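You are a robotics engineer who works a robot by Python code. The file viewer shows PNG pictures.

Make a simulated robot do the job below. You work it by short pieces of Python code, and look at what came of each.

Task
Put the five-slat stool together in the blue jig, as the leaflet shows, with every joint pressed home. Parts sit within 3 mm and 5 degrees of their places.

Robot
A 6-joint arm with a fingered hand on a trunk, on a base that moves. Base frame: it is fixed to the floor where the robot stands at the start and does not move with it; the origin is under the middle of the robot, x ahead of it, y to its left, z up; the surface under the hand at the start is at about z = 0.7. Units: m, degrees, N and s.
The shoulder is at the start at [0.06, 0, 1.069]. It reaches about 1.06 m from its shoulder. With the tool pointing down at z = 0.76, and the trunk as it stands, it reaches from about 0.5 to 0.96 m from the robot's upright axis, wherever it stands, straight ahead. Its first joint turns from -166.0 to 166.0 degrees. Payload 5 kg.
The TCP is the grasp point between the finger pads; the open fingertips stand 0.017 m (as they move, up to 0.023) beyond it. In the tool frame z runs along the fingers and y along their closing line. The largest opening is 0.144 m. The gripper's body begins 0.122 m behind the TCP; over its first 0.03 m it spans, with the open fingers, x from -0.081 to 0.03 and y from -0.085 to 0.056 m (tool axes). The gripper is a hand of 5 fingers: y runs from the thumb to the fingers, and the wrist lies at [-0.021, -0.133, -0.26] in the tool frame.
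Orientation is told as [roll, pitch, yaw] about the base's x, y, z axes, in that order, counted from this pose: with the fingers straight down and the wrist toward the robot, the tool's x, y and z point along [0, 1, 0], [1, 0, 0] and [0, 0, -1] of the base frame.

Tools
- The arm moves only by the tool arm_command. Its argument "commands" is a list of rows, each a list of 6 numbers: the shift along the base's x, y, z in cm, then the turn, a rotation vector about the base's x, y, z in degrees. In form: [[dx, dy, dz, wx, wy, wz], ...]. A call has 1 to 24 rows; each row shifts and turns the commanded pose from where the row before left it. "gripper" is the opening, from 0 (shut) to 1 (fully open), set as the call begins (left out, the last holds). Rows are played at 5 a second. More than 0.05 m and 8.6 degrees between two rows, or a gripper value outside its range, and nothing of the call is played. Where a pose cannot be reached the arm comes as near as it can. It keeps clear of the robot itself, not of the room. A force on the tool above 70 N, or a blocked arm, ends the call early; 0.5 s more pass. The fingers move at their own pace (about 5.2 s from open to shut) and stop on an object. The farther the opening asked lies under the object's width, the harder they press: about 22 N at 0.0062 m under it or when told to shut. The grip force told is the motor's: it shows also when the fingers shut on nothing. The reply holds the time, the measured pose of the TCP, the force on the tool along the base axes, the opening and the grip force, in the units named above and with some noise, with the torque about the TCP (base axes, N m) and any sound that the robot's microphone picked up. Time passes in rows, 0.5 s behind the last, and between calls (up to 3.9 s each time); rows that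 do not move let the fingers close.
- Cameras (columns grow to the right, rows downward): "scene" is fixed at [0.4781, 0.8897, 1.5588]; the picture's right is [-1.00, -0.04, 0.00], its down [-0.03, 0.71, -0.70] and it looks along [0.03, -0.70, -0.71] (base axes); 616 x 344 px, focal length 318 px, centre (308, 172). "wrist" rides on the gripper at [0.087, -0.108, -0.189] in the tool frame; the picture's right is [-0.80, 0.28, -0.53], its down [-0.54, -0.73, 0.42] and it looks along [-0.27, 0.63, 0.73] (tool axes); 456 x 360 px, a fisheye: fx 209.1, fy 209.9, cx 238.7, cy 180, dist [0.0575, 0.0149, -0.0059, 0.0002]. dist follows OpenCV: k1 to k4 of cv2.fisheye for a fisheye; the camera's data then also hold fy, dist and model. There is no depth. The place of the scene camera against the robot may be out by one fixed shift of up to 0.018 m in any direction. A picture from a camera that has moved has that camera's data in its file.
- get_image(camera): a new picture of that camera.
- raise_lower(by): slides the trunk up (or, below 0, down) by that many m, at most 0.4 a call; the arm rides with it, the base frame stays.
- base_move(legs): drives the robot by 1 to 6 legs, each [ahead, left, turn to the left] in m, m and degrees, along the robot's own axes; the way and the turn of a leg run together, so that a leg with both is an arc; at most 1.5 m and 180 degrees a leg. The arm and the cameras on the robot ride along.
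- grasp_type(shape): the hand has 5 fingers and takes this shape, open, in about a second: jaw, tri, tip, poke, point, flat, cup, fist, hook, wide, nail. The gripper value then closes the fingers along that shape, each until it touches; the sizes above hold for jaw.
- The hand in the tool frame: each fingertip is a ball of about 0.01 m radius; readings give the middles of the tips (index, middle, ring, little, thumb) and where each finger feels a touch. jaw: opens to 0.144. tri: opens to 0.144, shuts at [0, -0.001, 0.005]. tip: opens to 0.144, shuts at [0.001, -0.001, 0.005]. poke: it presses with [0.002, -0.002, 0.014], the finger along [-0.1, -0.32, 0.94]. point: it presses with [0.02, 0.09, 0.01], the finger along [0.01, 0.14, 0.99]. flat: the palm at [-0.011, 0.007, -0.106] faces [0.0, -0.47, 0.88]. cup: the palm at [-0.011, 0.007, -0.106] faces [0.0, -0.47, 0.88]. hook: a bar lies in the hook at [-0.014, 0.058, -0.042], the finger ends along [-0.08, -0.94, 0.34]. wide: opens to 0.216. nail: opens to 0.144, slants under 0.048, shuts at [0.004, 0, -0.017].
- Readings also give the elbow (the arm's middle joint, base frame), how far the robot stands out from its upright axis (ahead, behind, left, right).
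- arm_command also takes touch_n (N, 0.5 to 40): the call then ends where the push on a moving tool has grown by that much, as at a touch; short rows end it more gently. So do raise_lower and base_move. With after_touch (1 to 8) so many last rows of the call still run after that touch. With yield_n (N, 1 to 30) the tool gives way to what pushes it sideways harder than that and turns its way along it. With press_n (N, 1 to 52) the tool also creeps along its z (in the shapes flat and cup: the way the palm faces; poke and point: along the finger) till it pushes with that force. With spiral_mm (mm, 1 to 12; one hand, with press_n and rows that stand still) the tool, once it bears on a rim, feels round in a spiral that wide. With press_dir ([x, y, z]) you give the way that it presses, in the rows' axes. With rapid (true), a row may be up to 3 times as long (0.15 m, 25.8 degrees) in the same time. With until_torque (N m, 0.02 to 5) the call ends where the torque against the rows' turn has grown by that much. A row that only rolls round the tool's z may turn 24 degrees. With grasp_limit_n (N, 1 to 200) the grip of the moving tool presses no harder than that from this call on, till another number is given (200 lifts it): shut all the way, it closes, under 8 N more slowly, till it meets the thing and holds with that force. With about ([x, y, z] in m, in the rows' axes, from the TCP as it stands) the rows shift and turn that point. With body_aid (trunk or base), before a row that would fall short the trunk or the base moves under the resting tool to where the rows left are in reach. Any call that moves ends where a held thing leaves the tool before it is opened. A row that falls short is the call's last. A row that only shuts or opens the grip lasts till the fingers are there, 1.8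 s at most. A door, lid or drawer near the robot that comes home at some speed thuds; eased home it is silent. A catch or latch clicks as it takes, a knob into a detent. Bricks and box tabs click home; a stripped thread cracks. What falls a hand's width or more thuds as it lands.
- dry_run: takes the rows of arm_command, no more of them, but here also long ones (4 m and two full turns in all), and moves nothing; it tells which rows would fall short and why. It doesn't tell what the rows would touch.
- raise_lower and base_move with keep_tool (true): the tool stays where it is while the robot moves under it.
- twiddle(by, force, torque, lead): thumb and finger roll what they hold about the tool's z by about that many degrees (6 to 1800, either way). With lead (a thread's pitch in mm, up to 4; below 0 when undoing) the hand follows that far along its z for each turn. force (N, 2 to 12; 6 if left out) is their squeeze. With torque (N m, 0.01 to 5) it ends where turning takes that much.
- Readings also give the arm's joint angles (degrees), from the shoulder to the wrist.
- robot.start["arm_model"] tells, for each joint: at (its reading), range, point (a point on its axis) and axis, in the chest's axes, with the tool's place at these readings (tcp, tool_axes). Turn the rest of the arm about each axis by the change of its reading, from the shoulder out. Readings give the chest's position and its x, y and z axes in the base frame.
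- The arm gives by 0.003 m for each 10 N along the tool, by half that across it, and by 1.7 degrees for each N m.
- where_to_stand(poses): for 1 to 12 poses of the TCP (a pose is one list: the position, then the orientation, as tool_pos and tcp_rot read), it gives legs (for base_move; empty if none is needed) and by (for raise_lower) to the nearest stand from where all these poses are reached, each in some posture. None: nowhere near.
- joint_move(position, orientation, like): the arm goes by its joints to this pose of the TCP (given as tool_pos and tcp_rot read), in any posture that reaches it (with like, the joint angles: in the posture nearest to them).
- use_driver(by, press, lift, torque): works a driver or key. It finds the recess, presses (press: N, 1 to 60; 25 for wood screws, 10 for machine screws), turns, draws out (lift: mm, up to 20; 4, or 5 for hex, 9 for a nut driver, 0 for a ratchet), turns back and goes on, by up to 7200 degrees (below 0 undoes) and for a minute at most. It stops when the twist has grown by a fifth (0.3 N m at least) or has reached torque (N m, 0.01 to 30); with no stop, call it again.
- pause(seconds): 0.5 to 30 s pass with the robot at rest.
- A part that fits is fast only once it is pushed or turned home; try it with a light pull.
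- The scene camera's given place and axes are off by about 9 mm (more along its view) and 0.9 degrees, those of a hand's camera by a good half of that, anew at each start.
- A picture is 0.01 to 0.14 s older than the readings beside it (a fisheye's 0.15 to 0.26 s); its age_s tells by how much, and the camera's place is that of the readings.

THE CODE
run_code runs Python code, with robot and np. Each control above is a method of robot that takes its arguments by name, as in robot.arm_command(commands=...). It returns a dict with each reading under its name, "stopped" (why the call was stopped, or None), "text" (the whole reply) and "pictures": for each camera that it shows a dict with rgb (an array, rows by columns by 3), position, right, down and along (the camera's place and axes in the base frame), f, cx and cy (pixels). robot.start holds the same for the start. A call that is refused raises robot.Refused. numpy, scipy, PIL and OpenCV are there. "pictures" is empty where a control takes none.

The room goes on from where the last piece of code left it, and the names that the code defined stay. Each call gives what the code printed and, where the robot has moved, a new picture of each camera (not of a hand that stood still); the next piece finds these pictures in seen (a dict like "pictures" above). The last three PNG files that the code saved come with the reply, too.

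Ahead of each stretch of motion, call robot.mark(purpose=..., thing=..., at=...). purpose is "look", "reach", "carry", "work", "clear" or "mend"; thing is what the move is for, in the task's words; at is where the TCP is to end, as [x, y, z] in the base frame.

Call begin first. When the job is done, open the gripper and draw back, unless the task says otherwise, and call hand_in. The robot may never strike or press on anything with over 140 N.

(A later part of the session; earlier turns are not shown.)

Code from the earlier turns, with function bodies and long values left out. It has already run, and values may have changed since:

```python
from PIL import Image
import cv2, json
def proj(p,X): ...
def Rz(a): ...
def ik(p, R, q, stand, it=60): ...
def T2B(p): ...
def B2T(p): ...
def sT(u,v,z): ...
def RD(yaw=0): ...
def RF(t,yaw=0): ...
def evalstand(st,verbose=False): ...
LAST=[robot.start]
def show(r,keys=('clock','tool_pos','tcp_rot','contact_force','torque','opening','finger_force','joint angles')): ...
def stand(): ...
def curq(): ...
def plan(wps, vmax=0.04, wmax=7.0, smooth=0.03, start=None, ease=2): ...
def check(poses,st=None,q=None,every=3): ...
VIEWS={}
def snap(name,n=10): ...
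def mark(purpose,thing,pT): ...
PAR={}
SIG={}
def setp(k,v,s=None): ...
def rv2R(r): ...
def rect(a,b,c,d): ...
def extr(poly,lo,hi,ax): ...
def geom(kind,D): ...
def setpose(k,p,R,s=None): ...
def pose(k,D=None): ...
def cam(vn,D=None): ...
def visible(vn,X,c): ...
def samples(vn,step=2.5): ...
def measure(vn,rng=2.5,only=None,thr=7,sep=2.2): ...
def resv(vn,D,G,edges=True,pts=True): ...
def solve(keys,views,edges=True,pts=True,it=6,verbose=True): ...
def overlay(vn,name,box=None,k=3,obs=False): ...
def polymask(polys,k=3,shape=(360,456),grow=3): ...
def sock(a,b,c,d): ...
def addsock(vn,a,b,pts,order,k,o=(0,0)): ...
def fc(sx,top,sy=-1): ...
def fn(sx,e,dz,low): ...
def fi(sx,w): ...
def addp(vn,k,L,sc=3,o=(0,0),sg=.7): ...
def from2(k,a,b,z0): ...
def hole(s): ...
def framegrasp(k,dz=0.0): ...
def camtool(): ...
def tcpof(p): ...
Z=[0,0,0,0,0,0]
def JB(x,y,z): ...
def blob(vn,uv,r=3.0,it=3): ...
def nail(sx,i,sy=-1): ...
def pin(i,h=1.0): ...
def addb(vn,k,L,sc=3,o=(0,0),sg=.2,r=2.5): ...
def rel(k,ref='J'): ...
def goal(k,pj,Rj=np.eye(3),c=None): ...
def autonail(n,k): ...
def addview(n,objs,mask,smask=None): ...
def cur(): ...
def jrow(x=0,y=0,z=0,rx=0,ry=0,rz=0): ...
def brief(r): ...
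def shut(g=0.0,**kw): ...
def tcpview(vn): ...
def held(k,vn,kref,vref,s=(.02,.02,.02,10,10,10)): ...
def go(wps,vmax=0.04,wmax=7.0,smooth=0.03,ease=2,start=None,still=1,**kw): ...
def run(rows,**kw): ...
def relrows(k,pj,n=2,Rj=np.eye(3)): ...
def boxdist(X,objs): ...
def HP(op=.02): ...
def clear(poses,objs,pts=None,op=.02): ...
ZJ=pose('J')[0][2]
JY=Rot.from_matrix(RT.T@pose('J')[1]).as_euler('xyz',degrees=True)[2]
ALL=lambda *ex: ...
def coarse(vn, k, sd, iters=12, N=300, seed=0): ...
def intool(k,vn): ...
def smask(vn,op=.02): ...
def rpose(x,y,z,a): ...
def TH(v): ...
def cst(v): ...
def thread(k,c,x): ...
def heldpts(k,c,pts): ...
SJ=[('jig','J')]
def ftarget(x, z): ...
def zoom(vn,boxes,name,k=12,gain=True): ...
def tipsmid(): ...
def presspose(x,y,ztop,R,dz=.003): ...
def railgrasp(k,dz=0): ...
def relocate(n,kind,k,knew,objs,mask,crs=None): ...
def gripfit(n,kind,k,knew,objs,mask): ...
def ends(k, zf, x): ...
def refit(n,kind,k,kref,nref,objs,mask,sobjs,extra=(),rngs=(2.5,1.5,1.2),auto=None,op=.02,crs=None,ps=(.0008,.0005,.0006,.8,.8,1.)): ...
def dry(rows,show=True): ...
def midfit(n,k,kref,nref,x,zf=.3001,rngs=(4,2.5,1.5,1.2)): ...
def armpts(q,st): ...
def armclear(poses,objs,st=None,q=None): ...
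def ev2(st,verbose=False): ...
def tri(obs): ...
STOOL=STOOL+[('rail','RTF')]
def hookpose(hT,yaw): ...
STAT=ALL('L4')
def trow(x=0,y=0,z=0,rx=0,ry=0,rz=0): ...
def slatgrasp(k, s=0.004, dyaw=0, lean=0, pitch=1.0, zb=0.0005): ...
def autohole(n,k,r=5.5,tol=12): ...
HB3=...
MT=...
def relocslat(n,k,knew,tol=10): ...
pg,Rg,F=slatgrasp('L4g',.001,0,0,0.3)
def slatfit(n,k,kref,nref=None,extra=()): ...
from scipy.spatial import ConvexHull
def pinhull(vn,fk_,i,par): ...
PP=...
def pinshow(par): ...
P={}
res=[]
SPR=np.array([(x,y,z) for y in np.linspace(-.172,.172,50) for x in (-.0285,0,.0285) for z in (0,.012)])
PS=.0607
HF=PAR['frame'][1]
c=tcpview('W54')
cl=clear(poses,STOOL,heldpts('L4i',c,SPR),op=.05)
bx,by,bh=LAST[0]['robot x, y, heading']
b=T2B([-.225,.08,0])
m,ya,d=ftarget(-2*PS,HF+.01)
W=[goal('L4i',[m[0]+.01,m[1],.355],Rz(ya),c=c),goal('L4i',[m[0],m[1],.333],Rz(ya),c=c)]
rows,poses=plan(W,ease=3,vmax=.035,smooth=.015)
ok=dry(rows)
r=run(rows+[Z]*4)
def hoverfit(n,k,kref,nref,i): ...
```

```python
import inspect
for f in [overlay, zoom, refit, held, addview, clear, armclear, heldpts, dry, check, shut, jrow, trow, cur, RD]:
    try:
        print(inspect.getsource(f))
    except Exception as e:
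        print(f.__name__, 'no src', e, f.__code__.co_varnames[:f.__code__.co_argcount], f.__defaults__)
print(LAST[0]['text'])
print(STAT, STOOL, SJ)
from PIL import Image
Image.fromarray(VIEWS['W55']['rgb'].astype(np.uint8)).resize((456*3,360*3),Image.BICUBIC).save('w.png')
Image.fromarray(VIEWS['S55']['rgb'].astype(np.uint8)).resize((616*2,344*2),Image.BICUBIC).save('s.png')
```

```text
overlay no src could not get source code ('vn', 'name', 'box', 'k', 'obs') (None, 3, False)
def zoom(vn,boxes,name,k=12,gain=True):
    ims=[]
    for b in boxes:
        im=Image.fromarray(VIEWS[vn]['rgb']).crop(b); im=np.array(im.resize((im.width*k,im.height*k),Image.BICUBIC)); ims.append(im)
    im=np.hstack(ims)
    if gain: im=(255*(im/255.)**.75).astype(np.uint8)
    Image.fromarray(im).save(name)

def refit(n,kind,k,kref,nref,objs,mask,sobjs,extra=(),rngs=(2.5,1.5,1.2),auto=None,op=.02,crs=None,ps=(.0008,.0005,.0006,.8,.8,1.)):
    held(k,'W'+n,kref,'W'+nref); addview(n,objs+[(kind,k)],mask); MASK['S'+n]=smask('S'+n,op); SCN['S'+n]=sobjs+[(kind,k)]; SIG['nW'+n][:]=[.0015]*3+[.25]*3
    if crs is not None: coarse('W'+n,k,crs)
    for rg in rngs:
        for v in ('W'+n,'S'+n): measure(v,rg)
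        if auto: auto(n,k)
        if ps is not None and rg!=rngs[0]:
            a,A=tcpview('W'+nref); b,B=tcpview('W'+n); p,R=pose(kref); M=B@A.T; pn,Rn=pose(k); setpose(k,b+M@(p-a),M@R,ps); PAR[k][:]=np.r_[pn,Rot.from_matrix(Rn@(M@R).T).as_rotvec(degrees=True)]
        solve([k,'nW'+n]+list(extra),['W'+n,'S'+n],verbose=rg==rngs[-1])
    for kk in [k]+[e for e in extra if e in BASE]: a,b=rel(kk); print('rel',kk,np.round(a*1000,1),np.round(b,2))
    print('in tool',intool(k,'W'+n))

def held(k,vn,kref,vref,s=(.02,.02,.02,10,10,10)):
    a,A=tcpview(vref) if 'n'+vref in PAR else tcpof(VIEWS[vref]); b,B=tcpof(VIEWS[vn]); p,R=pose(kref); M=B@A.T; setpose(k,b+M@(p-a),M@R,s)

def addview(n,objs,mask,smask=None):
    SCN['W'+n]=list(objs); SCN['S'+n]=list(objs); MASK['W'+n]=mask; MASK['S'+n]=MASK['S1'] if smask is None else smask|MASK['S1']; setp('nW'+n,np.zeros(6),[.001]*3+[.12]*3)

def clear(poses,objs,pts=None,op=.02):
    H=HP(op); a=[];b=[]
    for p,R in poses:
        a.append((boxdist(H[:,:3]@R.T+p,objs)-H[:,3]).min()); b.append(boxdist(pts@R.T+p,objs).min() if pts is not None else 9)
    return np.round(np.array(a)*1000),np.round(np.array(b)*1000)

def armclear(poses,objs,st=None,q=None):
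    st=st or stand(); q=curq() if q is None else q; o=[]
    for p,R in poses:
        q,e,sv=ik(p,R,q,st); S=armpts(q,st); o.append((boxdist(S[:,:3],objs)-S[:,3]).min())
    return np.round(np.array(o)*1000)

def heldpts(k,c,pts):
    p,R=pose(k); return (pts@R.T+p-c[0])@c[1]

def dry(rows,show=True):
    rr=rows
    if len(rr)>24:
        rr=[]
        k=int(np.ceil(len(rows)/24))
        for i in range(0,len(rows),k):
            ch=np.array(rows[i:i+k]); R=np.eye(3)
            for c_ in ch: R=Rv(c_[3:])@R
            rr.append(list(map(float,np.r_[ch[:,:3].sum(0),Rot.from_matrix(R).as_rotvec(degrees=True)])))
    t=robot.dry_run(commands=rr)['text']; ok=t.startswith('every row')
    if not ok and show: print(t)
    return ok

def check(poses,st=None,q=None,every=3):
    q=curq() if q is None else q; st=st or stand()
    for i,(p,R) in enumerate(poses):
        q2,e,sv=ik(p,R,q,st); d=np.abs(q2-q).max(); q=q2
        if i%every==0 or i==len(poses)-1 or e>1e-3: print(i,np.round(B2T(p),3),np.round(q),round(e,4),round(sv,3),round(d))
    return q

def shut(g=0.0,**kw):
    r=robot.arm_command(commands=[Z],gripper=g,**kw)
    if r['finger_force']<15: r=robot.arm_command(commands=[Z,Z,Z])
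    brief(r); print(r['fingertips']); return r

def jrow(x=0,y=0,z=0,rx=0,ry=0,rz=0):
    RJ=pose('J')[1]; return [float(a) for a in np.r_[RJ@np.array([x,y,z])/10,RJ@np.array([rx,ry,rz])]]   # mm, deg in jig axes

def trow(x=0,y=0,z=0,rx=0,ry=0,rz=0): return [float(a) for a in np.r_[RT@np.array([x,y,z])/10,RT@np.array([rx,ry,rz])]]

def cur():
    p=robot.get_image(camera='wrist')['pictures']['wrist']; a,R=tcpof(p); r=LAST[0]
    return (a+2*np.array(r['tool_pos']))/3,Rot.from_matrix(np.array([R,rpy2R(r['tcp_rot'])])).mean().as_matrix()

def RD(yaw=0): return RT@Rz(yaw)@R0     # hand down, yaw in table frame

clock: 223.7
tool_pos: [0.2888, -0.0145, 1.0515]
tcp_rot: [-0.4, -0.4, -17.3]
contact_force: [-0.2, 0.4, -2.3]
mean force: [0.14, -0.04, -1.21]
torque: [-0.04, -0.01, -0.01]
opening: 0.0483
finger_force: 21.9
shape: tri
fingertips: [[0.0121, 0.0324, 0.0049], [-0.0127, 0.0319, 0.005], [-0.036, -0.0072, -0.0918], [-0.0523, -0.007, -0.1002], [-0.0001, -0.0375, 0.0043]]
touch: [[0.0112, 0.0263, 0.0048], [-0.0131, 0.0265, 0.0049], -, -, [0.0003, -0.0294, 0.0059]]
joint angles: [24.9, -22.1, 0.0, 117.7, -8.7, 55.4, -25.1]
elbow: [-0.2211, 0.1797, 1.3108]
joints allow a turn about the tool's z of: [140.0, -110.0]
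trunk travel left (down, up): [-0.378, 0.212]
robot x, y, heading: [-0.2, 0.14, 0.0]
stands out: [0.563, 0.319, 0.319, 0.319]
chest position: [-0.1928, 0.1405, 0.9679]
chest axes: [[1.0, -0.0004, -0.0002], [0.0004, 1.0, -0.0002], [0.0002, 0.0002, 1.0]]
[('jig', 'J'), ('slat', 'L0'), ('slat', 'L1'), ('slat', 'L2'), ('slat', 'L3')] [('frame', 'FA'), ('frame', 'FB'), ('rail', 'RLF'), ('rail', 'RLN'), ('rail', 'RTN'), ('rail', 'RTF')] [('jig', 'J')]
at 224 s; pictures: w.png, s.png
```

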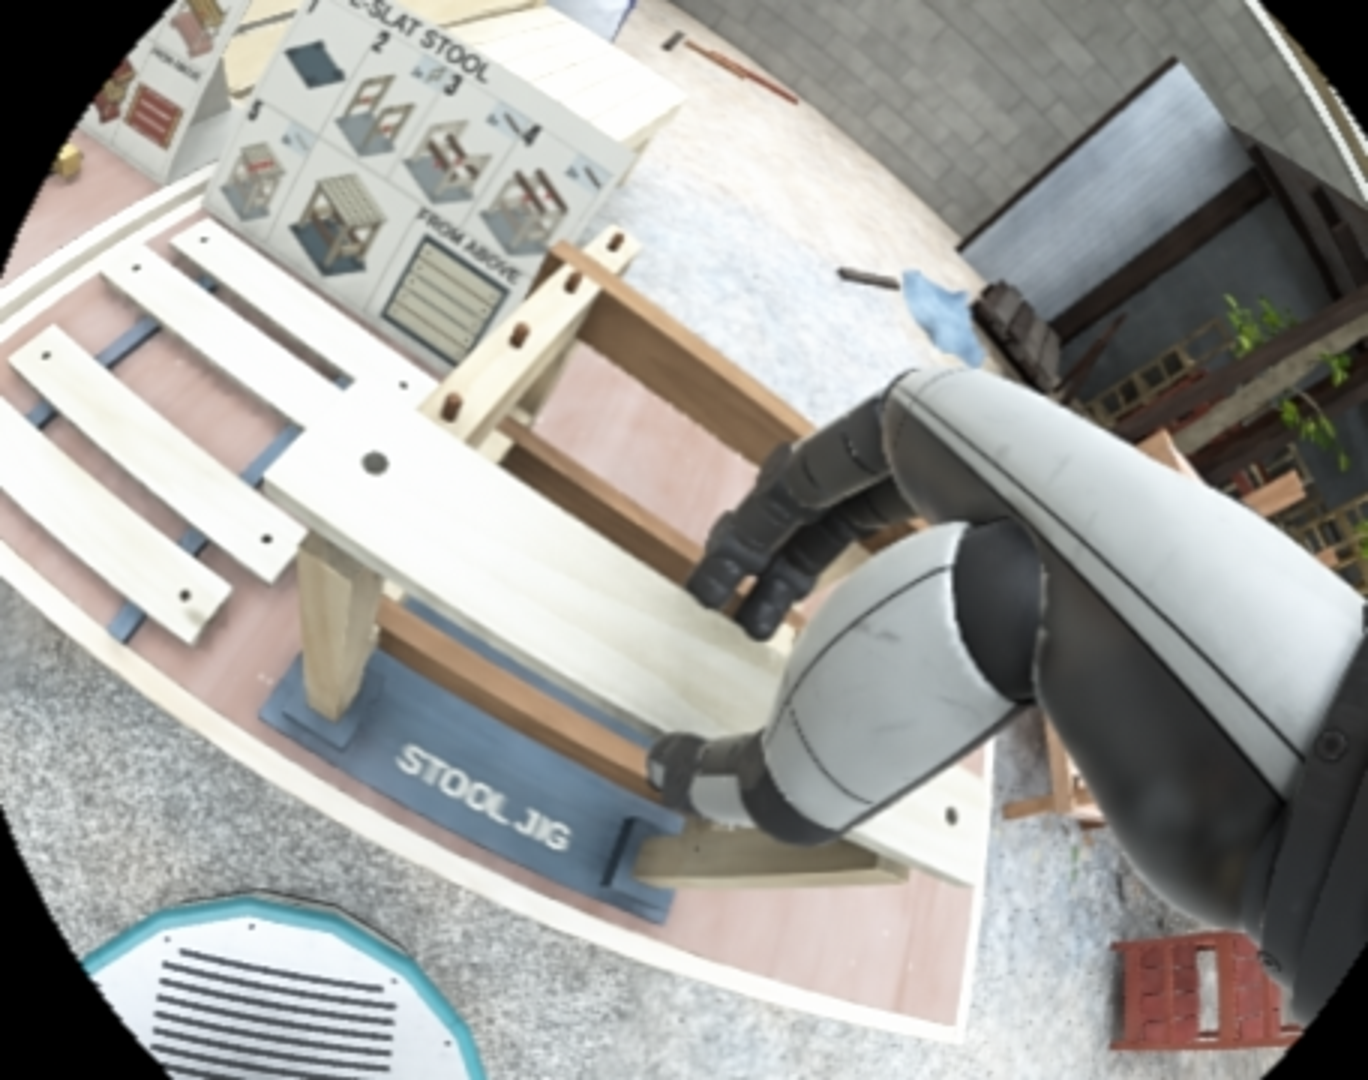

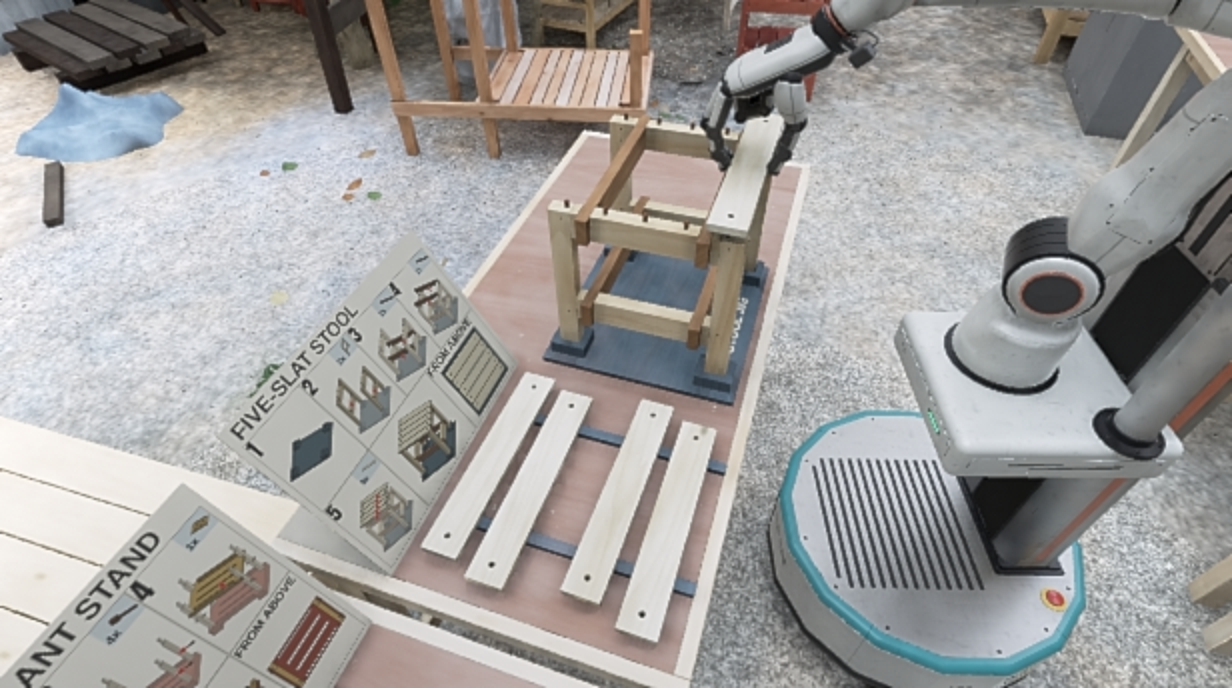

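```python
m,ya,d=ftarget(-2*PS,HF+.01); print(m,ya,d)
rows=relrows('L4j',[m[0],m[1],0.3270],2,Rz(ya)); print(rows)
r=run(rows+[Z]*3)
e=hoverfit('56','L4k','L4j','55',-2)
overlay('W56','o.png',(70,60,340,320),5)
```

```text
[-0.12050002 -0.0005942   0.32077263] 0.04709214797051804 0.290764744094715
[[0.03421817405893923, -0.0460743008308455, -0.4020829779914359, 0.32398067304488043, -0.07203631975200396, 0.2474723036681834], [0.03421817405893923, -0.0460743008308455, -0.4020829779914359, 0.32398067304488043, -0.07203631975200396, 0.2474723036681834]]
t 224.8 J [-119.     1.7  341.3] F [ 0.3 -0.3 -0.9] M [ 0.01 -0.02 -0.03] open 0.0483 21.1 stopped None {'touch': [[0.0121, 0.0263, 0.0051], [-0.0127, 0.026, 0.0052], None, None, [-0.0007, -0.0295, 0.0064]]}
cost 142.4 n 1736
L4k T [0.2825 0.0622 1.0296] eul [-0.26 -0.29 -1.19] sd [0.25 0.29 0.28 0.15 0.23 0.07]
nW56 [ 0.0013 -0.0002  0.002   0.1189  0.1131 -0.1328] sd [0.0002 0.0003 0.0002 0.0474 0.0503 0.0322]
FA T [0.4057 0.2066 0.7127] eul [ 0.19  0.1  -1.22] sd [0.29 0.38 0.16 0.09 0.05 0.09]
FB T [ 0.3999 -0.0844  0.7128] eul [ 0.08  0.04 -1.09] sd [0.29 0.66 0.19 0.18 0.05 0.18]
rel L4k [-119.8   -1.1  327.4] [-0.26 -0.29  0.02]
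rel FA [  0.3 145.9  10.5] [ 0.19  0.1  -0.  ]
rel FB [   0.7 -145.2   10.5] [0.08 0.04 0.12]
in tool (array([ -0.5,  -1.6, -15. ]), array([-0.6 ,  0.24, -0.36]))
ends [[0.7, -0.7, 15.9], [0.7, -0.5, 17.3]]
at 225 s; pictures: scene, wrist, o.png
```

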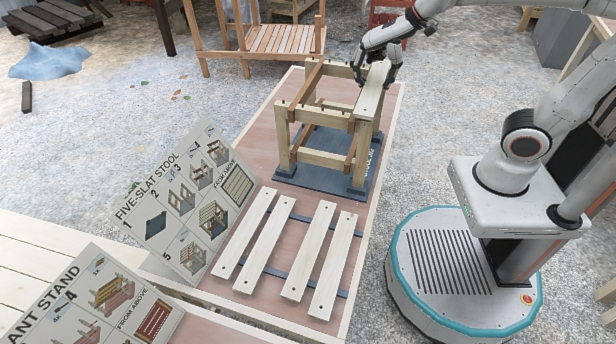

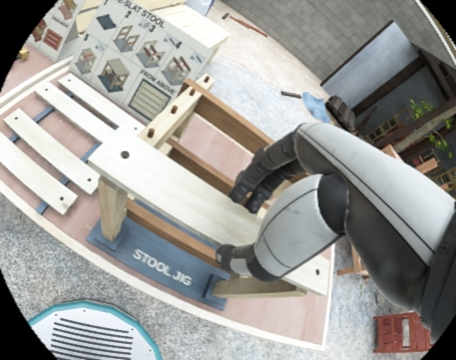

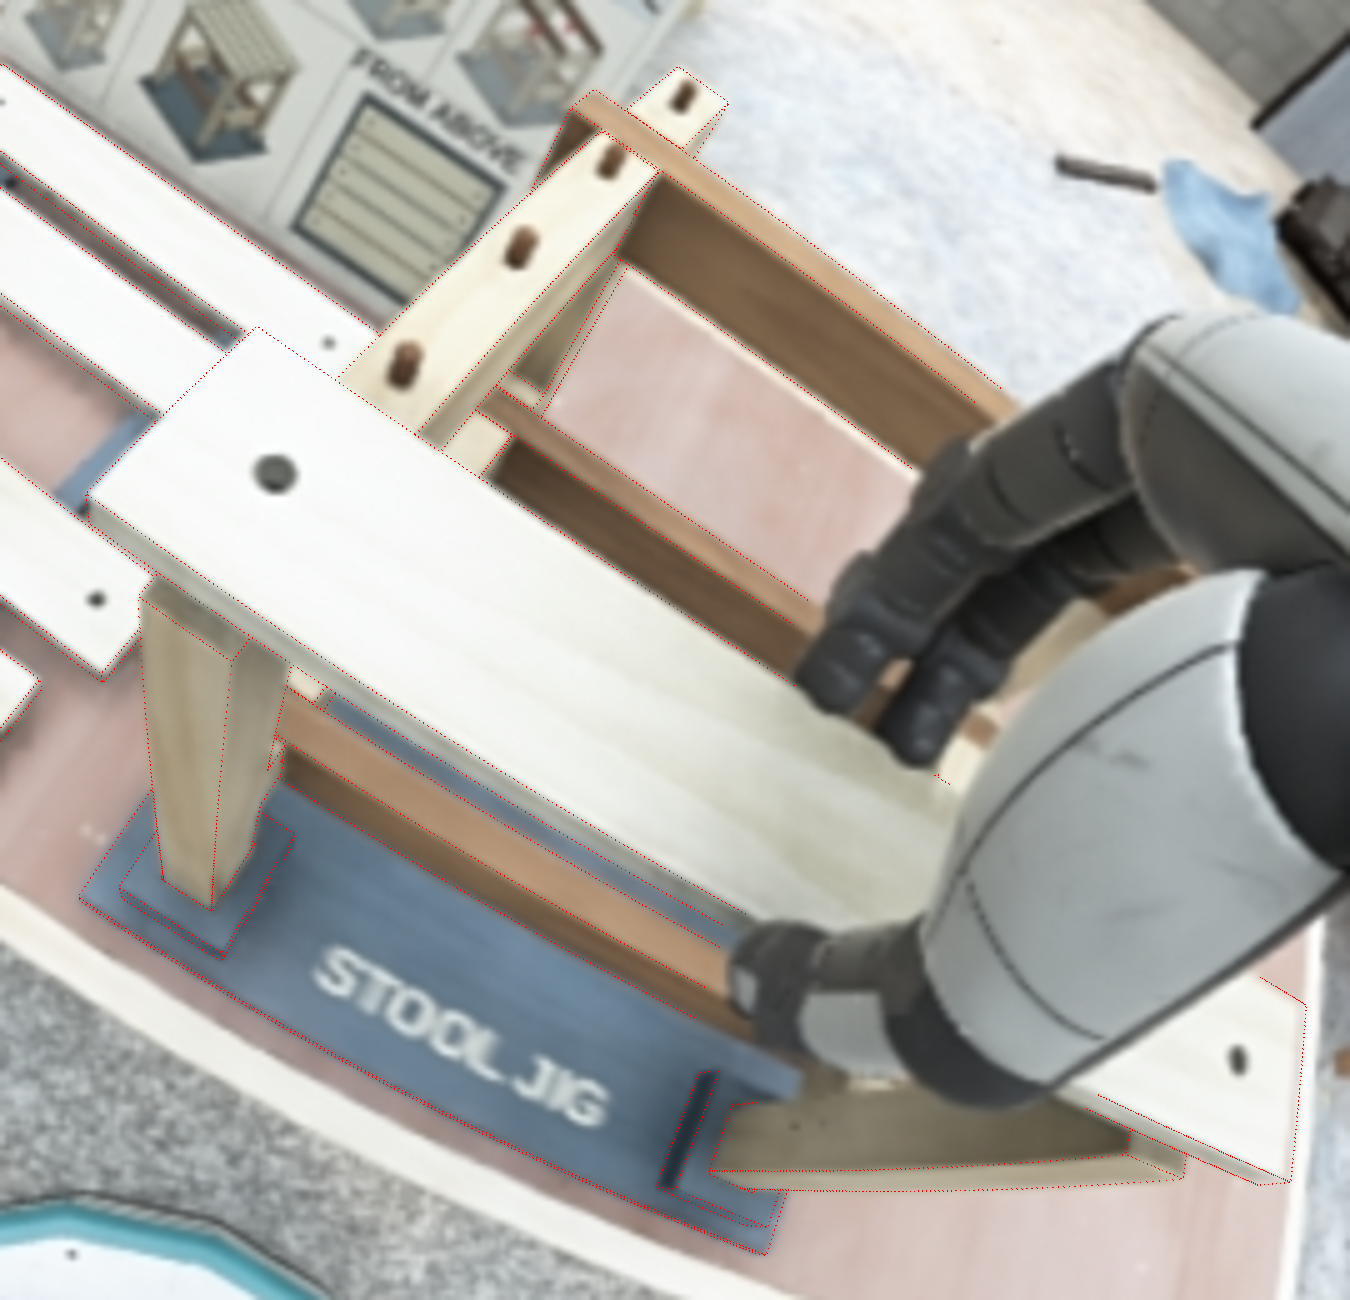

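```python
rows=[jrow(-0.7,0.6,-1.5,0.2,0,0)]+[jrow(0,0,-2)]*3+[jrow(0,0,-2.5)]*4+[Z]
r=run(rows,touch_n=6)
print(r['text'])
```

```text
t 226.8 J [-120.7    2.8  327.3] F [0.4 0.2 4.7] M [-0.02  0.11 -0.04] open 0.0482 21.6 stopped None {'touch': [[0.0125, 0.0263, 0.0046], [-0.0116, 0.0259, 0.0052], None, None, [0.0001, -0.0299, 0.005]]}
clock: 226.8
tool_pos: [0.289, -0.0141, 1.0295]
tcp_rot: [0.5, -0.4, -16.8]
contact_force: [0.5, 0.1, 4.7]
torque: [0.01, 0.11, -0.04]
opening: 0.0482
finger_force: 21.6
shape: tri
fingertips: [[0.0121, 0.0324, 0.0049], [-0.0121, 0.033, 0.0044], [-0.0367, -0.0063, -0.0926], [-0.0523, -0.007, -0.1002], [-0.0001, -0.0375, 0.0043]]
touch: [[0.0125, 0.0263, 0.0046], [-0.0116, 0.0259, 0.0052], -, -, [0.0001, -0.0299, 0.005]]
joint angles: [25.9, -21.8, 0.0, 120.5, -5.1, 51.9, -26.7]
elbow: [-0.2206, 0.1805, 1.3117]
joints allow a turn about the tool's z of: [150.0, -110.0]
trunk travel left (down, up): [-0.378, 0.212]
robot x, y, heading: [-0.2, 0.14, 0.0]
stands out: [0.563, 0.319, 0.319, 0.319]
chest position: [-0.1928, 0.1405, 0.968]
chest axes: [[1.0, -0.0003, -0.0001], [0.0003, 1.0, -0.0002], [0.0001, 0.0002, 1.0]]
at 227 s; pictures: scene, wrist
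```

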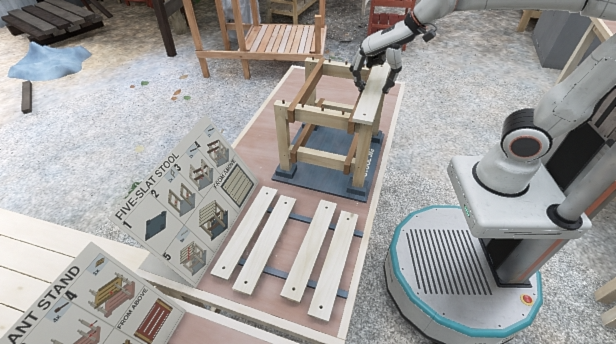

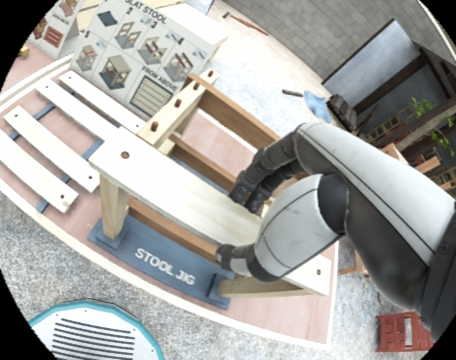

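```python
e=hoverfit('57','L4l','L4k','56',-2)
overlay('W57','o.png',(70,100,340,320),5)
zoom('W57',[(80,125,150,195),(270,240,340,310)],'z.png',10)
```

```text
cost 134.9 n 1656
L4l T [0.2819 0.0637 1.0154] eul [-0.31  0.32 -1.34] sd [0.26 0.28 0.28 0.15 0.37 0.07]
nW57 [ 0.     -0.0012  0.0017  0.0491  0.1183 -0.1457] sd [0.0002 0.0003 0.0002 0.0472 0.0515 0.0331]
FA T [0.4055 0.2066 0.7128] eul [ 0.11  0.06 -1.23] sd [0.3  0.36 0.16 0.08 0.05 0.08]
FB T [ 0.3996 -0.0845  0.7128] eul [ 0.01  0.03 -1.1 ] sd [0.31 0.67 0.2  0.2  0.05 0.19]
rel L4l [-120.5    0.3  313.2] [-0.31  0.32 -0.13]
rel FA [  0.1 145.8  10.6] [ 0.11  0.06 -0.02]
rel FB [   0.3 -145.3   10.6] [0.01 0.03 0.11]
in tool (array([  0.2,  -1.6, -16. ]), array([-0.92,  0.54, -0.37]))
ends [[0.8, 0.4, 1.6], [0.1, 0.7, 3.2]]
at 227 s; pictures: o.png, z.png
```

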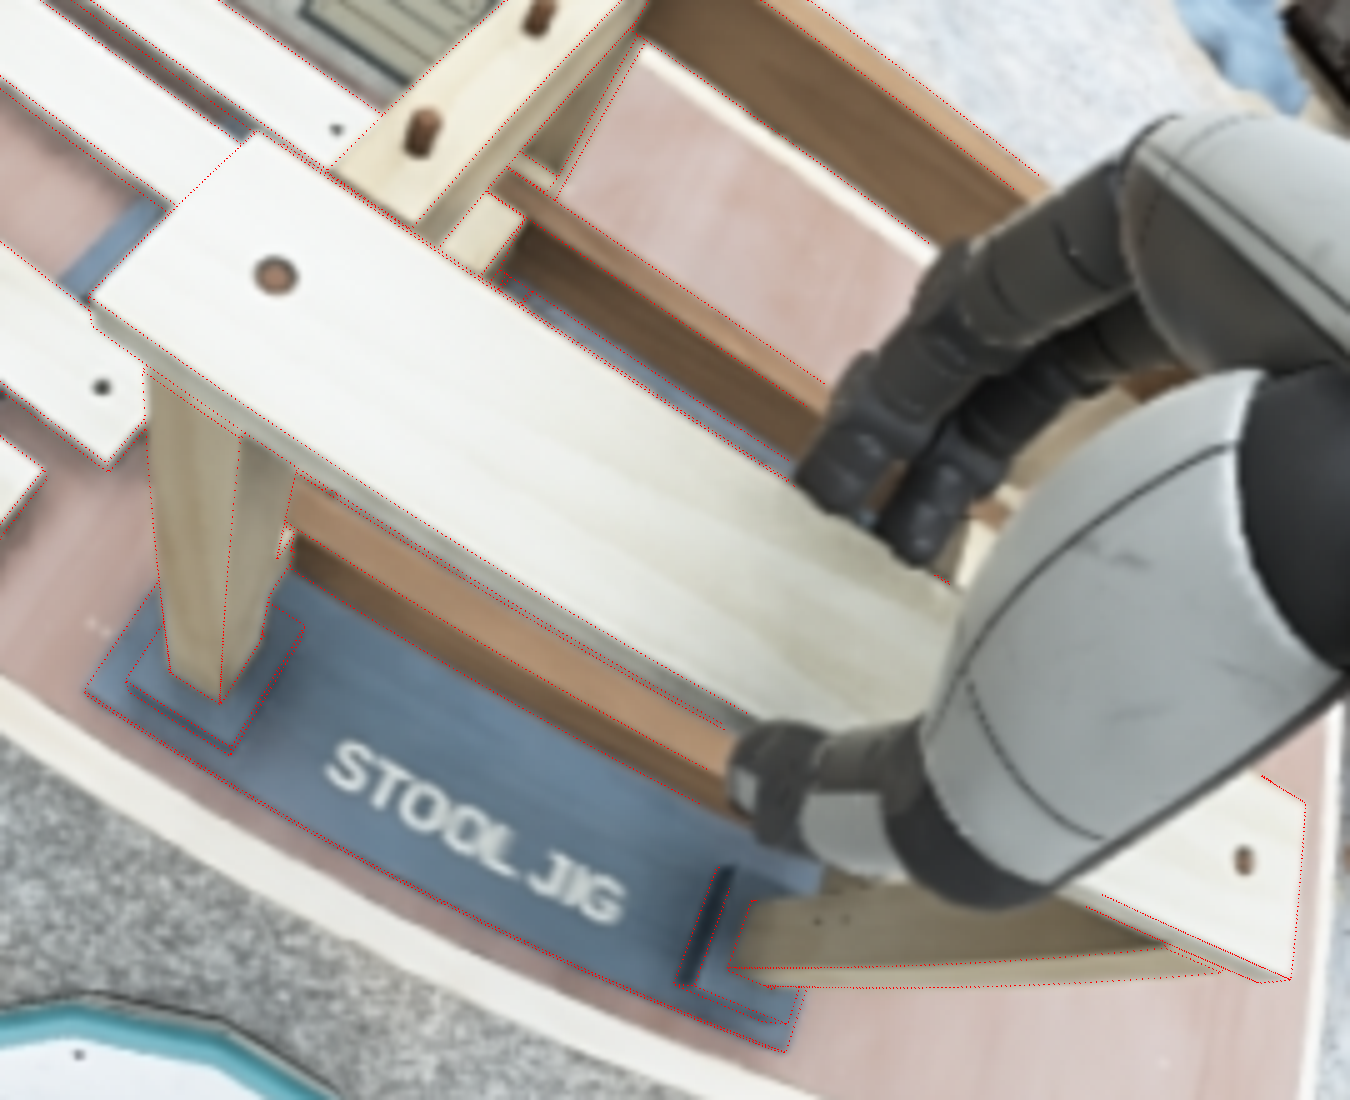

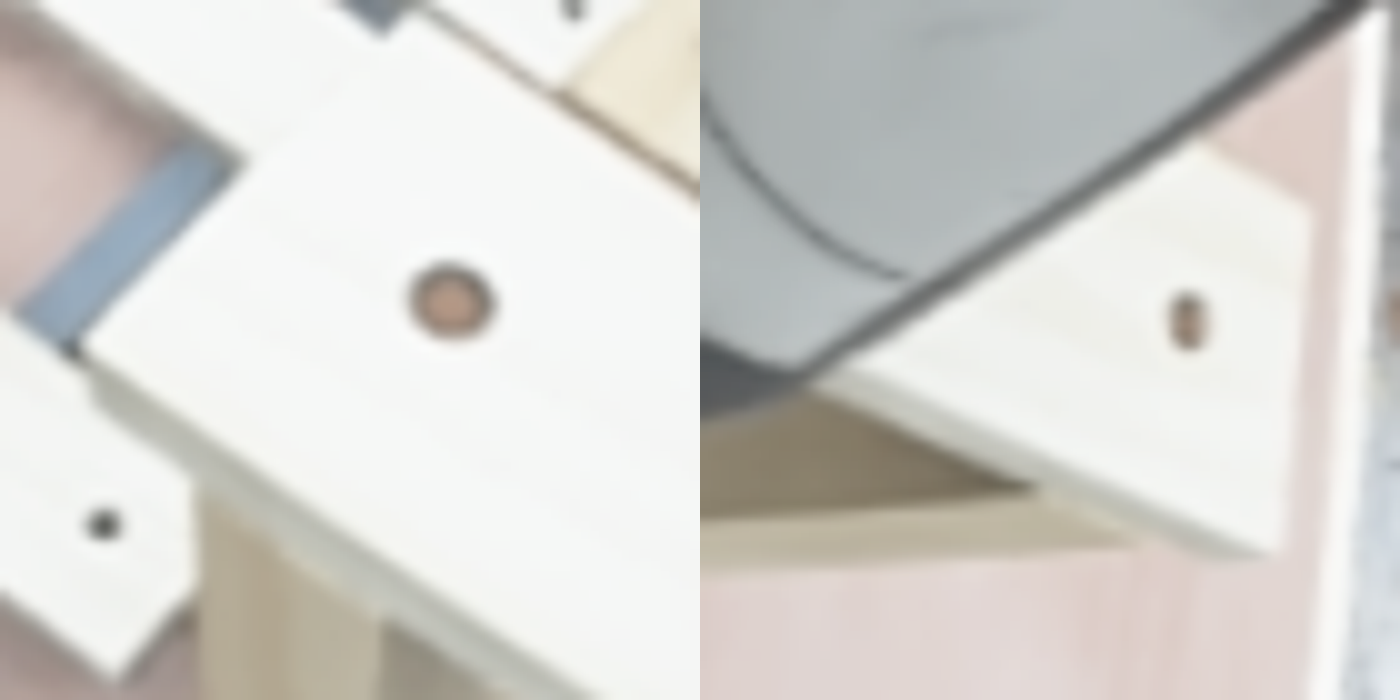

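```python
mark('work','first slat',B2T(cur()[0]-[0,0,.003]))
r=run([jrow(0,0,-1.5),jrow(0,0,-1.5),Z,Z,Z])
e=hoverfit('58','L4m','L4l','57',-2)
zoom('W58',[(80,125,150,195),(270,240,340,310)],'z.png',10)
```

```text
t 227.9 J [-120.6    2.4  326.9] F [-0.7  2.1  9.7] M [-0.07  0.08 -0.03] open 0.0488 21.8 stopped None {'touch': [[0.0123, 0.0265, 0.005], [-0.013, 0.0259, 0.0064], None, None, [0.0, -0.0294, 0.0052]]}
cost 136.6 n 1653
L4m T [0.2822 0.0631 1.0148] eul [-0.33  0.56 -1.34] sd [0.26 0.27 0.27 0.15 0.37 0.07]
nW58 [ 0.0011 -0.0003  0.0027  0.1187  0.1927 -0.1469] sd [0.0002 0.0003 0.0002 0.0473 0.052  0.0327]
FA T [0.4055 0.2065 0.7127] eul [ 0.17  0.07 -1.2 ] sd [0.29 0.35 0.16 0.08 0.05 0.08]
FB T [ 0.3996 -0.0845  0.7128] eul [ 0.05  0.04 -1.15] sd [0.31 0.67 0.2  0.21 0.05 0.19]
rel L4m [-120.2   -0.2  312.6] [-0.33  0.56 -0.13]
rel FA [  0.1 145.7  10.5] [0.17 0.07 0.01]
rel FB [   0.4 -145.3   10.6] [0.05 0.04 0.06]
in tool (array([  0.2,  -1.5, -15.8]), array([-1.  ,  0.87, -0.41]))
ends [[1.1, 0.3, 1.0], [0.3, 0.3, 2.7]]
at 228 s; pictures: scene, wrist, z.png
```

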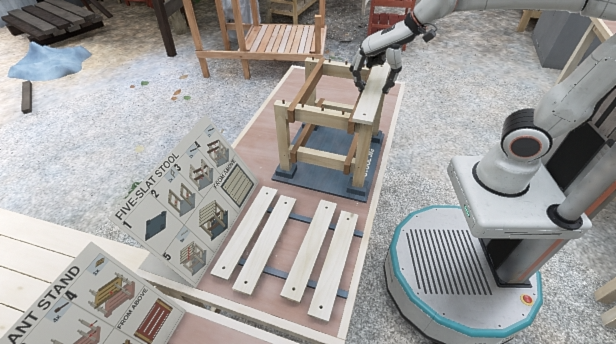

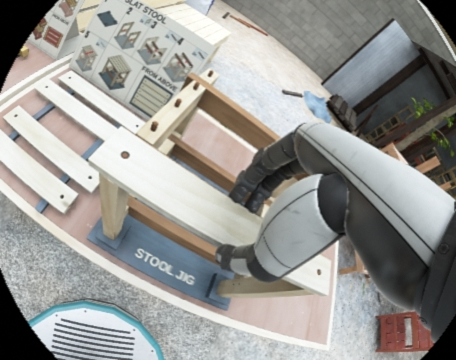

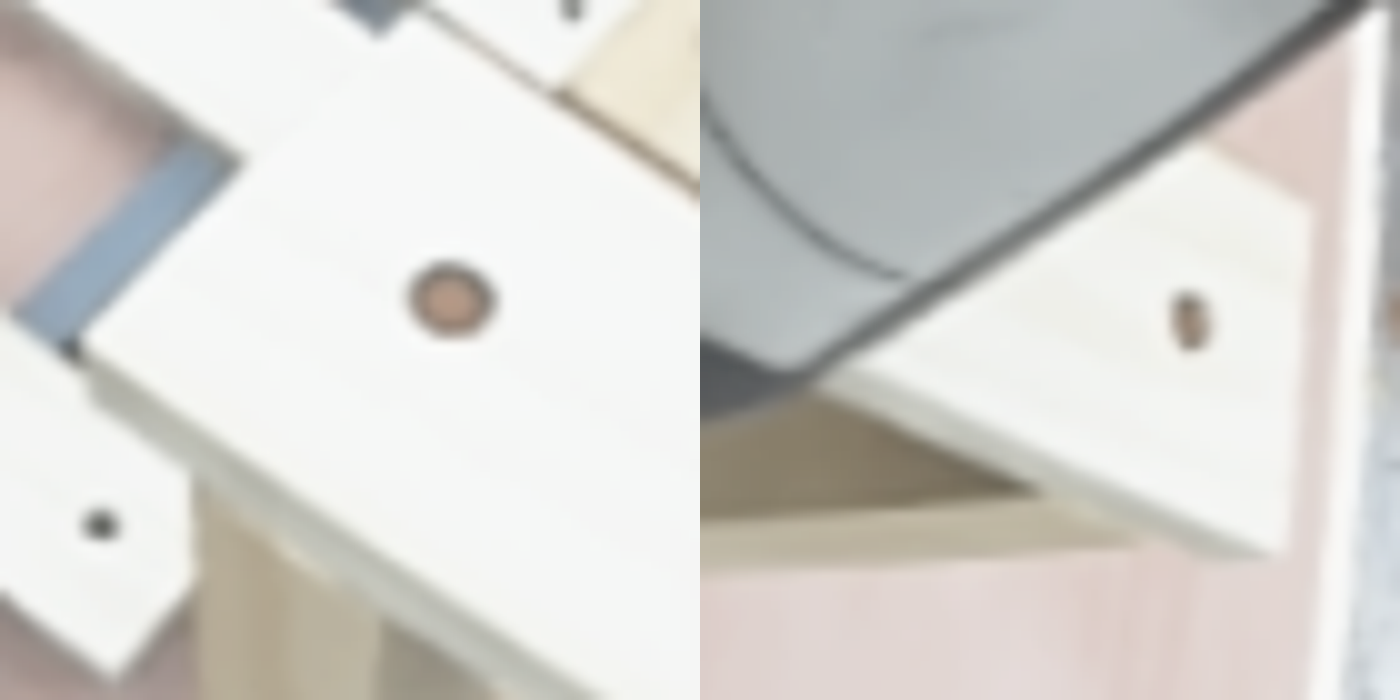

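```python
pJ,RJ=pose('J'); m,ya,d=ftarget(-2*PS,HF); setpose('P0',pJ+RJ@(m+[0,0,.0005]),RJ@Rz(ya),[.001,.001,.002,.5,.5,.3])
if ('slat','P0') not in STOOL: STOOL.append(('slat','P0'))
c=cur(); pg,Rg,F=slatgrasp('L2',.001,0,0,0.3); pg=pg+Rg[:,1]*0.004
print(B2T(c[0]),B2T(pg))
st=(c[0]+[0,0,.03],c[1])
wps=[(T2B([.31,.22,1.075]),RD(-1.5)),(T2B([.345,.40,1.02]),RD(-2)),(pg+[0,0,.12],Rg),(pg+[0,0,.022],Rg)]
rows,poses=plan(wps,vmax=.045,smooth=.06,start=st); print(len(rows)); print(clear(poses,STAT+STOOL,None,.067)[0]); print(armclear(poses,STAT+STOOL)); check(poses); print(dry([jrow(0,0,30)]+rows))
for k in ('L0','L1','L2','L3'): print(k,np.round(B2T(pose(k)[0]),4))
a,A=pose('L2'); b,B=pose('L3'); q=B.T@(a+A@np.array([-.0285,0,0])-b); print('gap',q[0]-.0285)
```

```text
[0.28145585 0.06528079 1.02871762] [0.36283372 0.47445673 0.73199065]
17
[ 22.  24.  27.  28.  26.  25.  45.  67.  93. 117. 124. 135. 136.  97.  56.  28.  15.]
[247. 247. 248. 248. 242. 234. 228. 228. 227. 219. 204. 189. 178. 165. 154. 146. 143.]
0 [0.284 0.079 1.06 ] [ 23. -22. 116. -10.  57. -23.] 0.0 0.085 5
3 [0.304 0.189 1.07 ] [  4. -17. 111. -26.  59.   2.] 0.0 0.093 9
6 [0.327 0.309 1.048] [-13.  -7. 104. -39.  60.  23.] 0.0 0.104 6
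9 [0.348 0.41  0.99 ] [-22.   6.  99. -46.  58.  39.] 0.0 0.103 5
12 [0.36  0.461 0.877] [-26.  17. 101. -53.  48.  58.] 0.0 0.089 6
15 [0.363 0.474 0.768] [-27.  27. 103. -63.  38.  77.] 0.0 0.071 5
16 [0.363 0.474 0.754] [-27.  29. 103. -64.  37.  80.] 0.0 0.069 3
True
L0 [0.5689 0.4736 0.7136]
L1 [0.4925 0.4939 0.7131]
L2 [0.3588 0.4736 0.7142]
L3 [0.279  0.4983 0.7142]
gap 0.023331560552834623
at 228 s; pictures: scene, wrist
```

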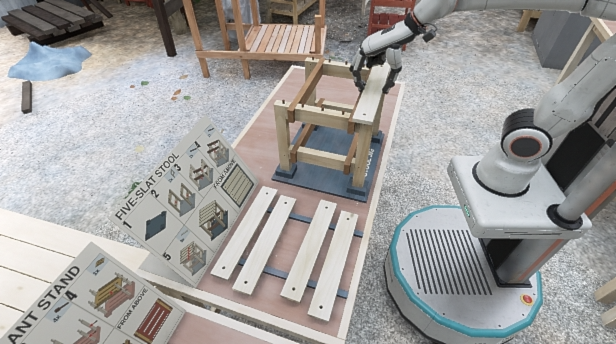

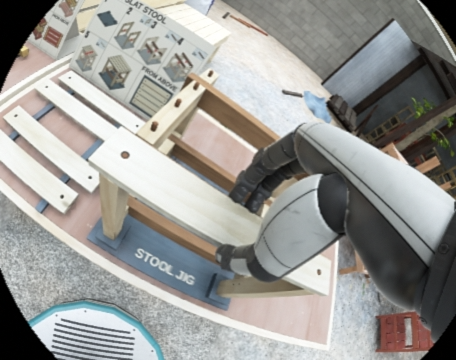

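```python
mark('clear','first slat',B2T(c[0]+[0,0,.03]))
r=run([jrow(0,0,1.5),jrow(0,0,1.5),jrow(0,0,3),jrow(0,0,10),jrow(0,0,18)],gripper=0.48); print(r['fingertips'])
mark('reach','second slat',B2T(pg))
rows,poses=plan(wps,vmax=.045,smooth=.06); assert dry(rows)
r=run(rows+[Z]*2); print(r['fingertips'])
relocslat('59','L2','L2a')
overlay('W59','o.png',(40,60,380,340),4)
```

```text
t 229.4 J [-121.2    1.4  353.8] F [ 0.6  0.7 -0.1] M [0.03 0.01 0.03] open 0.0696 0.1 stopped None {}
[[0.0115, 0.0434, 0.0056], [-0.0122, 0.0457, 0.0051], [-0.0342, -0.0101, -0.0811], [-0.0525, -0.01, -0.0914], [-0.0001, -0.046, 0.0041]]
t 233.9 J [-46.6 414.8  52.8] F [-0.   0.  -0.1] M [-0.01 -0.01  0.02] open 0.0697 0.0 stopped None {}
[[0.0115, 0.0434, 0.0056], [-0.0122, 0.0457, 0.0051], [-0.0351, -0.0102, -0.0781], [-0.0521, -0.0127, -0.0884], [-0.0001, -0.046, 0.0041]]
holes 2
cost 137.0 n 1118
L2a T [0.3588 0.4735 0.7141] eul [ 0.   -0.   -2.54] sd [0.29 0.29 0.41 0.1  0.1  0.11]
nW59 [ 0.0014 -0.      0.0004  0.1301  0.0694 -0.0529] sd [0.0001 0.0001 0.0001 0.0509 0.0316 0.0201]
moved [-0.1 -0.1 -0.1]
at 234 s; pictures: scene, wrist, o.png
```

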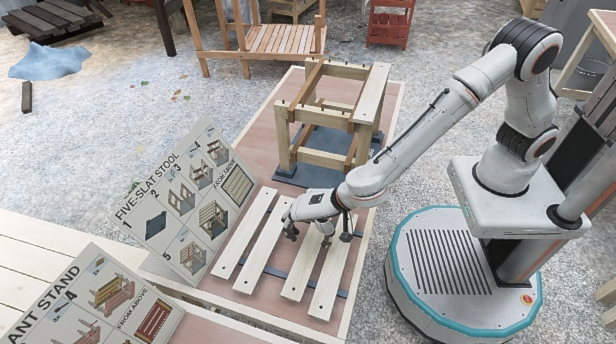

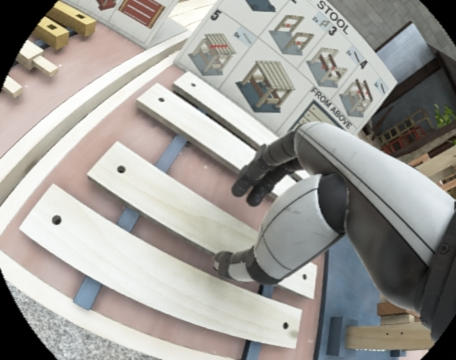

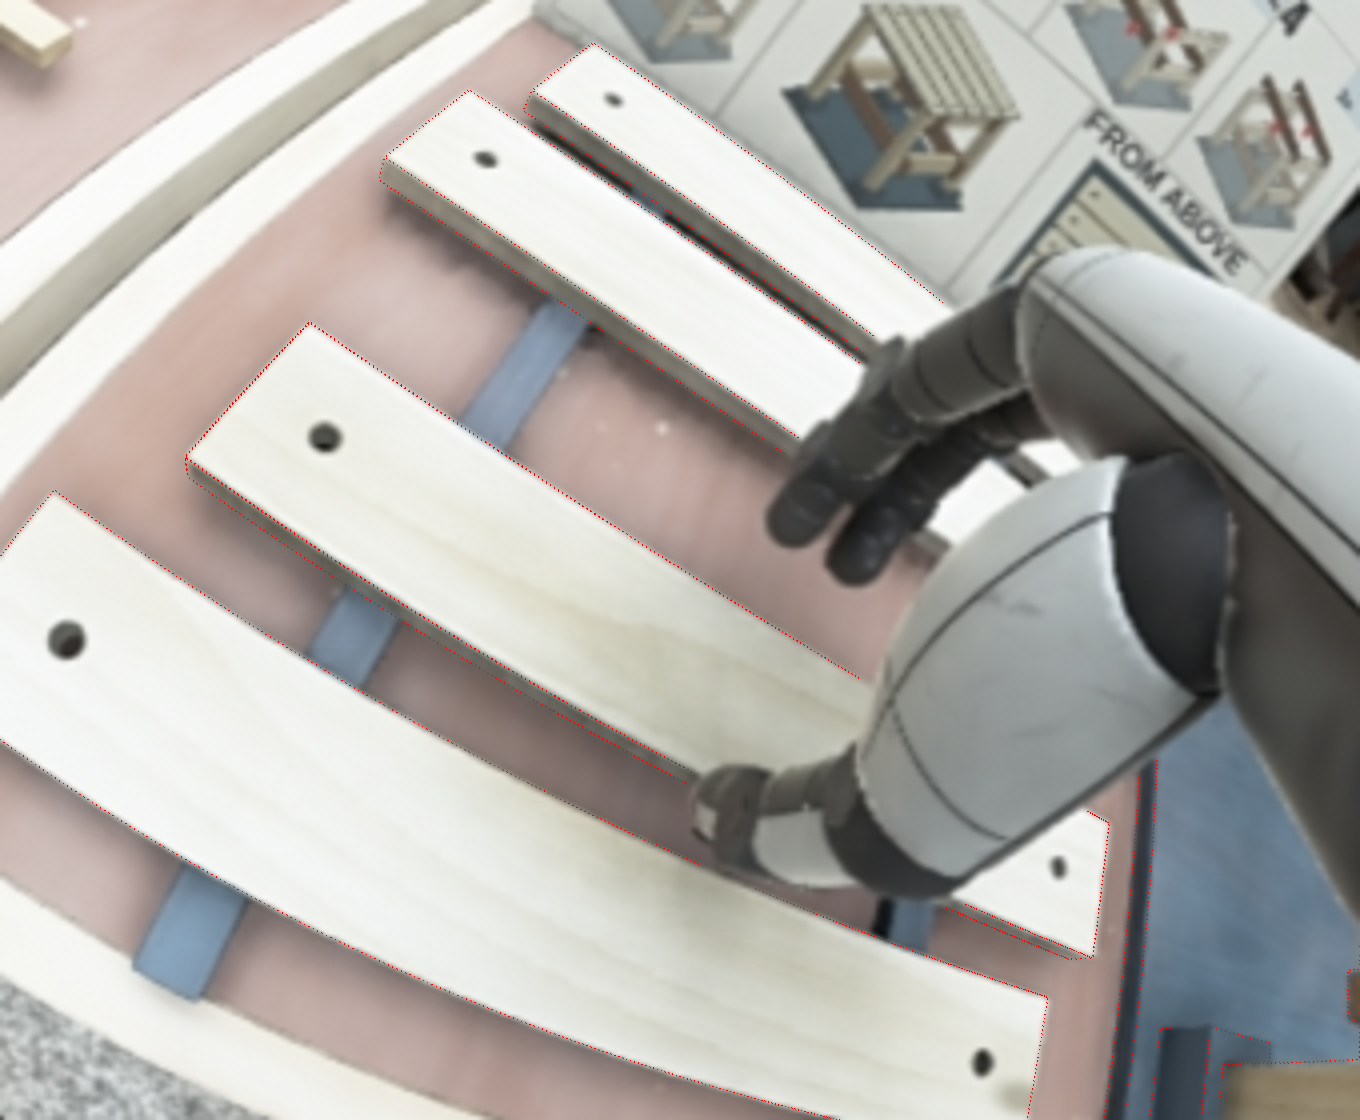

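```python
pg,Rg,F=slatgrasp('L2a',.001,0,0,0.3,zb=-.001)
a,A=tcpview('W59'); c=cur(); print(np.round(B2T(a),4),np.round(B2T(c[0]),4),np.round(B2T(pg),4))
st=((a+c[0])/2,c[1])
r=go([(pg+Rg[:,1]*.0065+[0,0,.014],Rg),(pg+Rg[:,1]*.0065,Rg)],vmax=.008,smooth=.003,ease=1,start=st,touch_n=5)
print(r['fingertips'])
```

```text
[0.3632 0.4764 0.755 ] [0.3636 0.4763 0.7549] [0.3588 0.4745 0.7304]
t 235.7 J [-44.1 411.8  27.5] F [0.  0.9 0.1] M [-0.02  0.    0.02] open 0.0698 0.2 stopped None {}
[[0.0115, 0.0434, 0.0056], [-0.0122, 0.0457, 0.0051], [-0.0351, -0.0102, -0.0781], [-0.0521, -0.0127, -0.0884], [-0.0001, -0.046, 0.0041]]
at 236 s; pictures: scene, wrist
```

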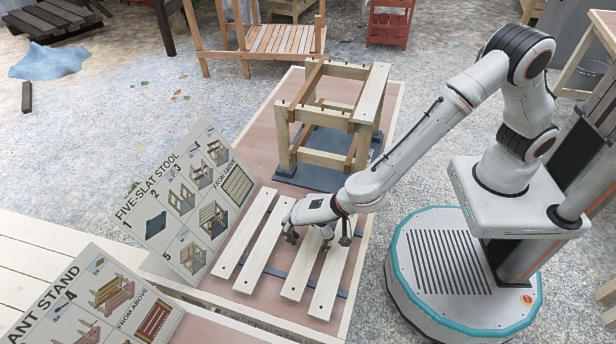

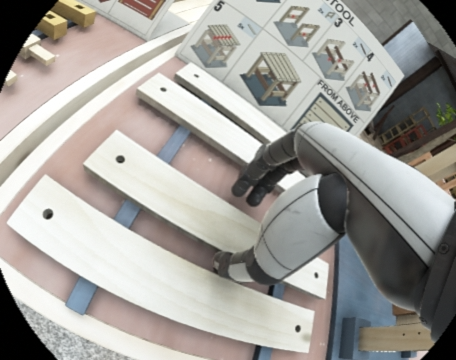

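```python
r=run([trow(-1,0,0.2),trow(-1.5,0,0.2),trow(-1.5,0,0.2),Z,Z,Z],gripper=0.0); print(r['fingertips'])
slatfit('60','L2b','L2a')
overlay('W60','o.png',(40,60,380,340),4)
```

```text
t 237.4 J [-47.5 410.7  28. ] F [0.3 0.2 0.2] M [ 0.03 -0.02  0.03] open 0.0489 22.3 stopped None {'touch': [[0.0128, 0.0235, 0.0081], [-0.0134, 0.023, 0.0086], None, None, [-0.0002, -0.0336, 0.0066]]}
[[0.0121, 0.0307, 0.0055], [-0.0124, 0.0318, 0.0045], [-0.0349, -0.0105, -0.0816], [-0.0507, -0.0116, -0.0913], [-0.0007, -0.0412, 0.004]]
holes 2
cost 133.7 n 1037
L2b T [0.3584 0.474  0.7129] eul [-0.76 -0.35 -3.21] sd [1.08 0.98 1.85 0.77 2.75 0.63]
nW60 [ 0.0006  0.0014  0.0016  0.0868  0.1047 -0.0336] sd [0.0001 0.0001 0.0001 0.0464 0.029  0.02  ]
in tool (array([ -3.7,  -0.2, -19.1]), array([-0.91,  0.07, -0.49]))
at 237 s; pictures: scene, wrist, o.png
```

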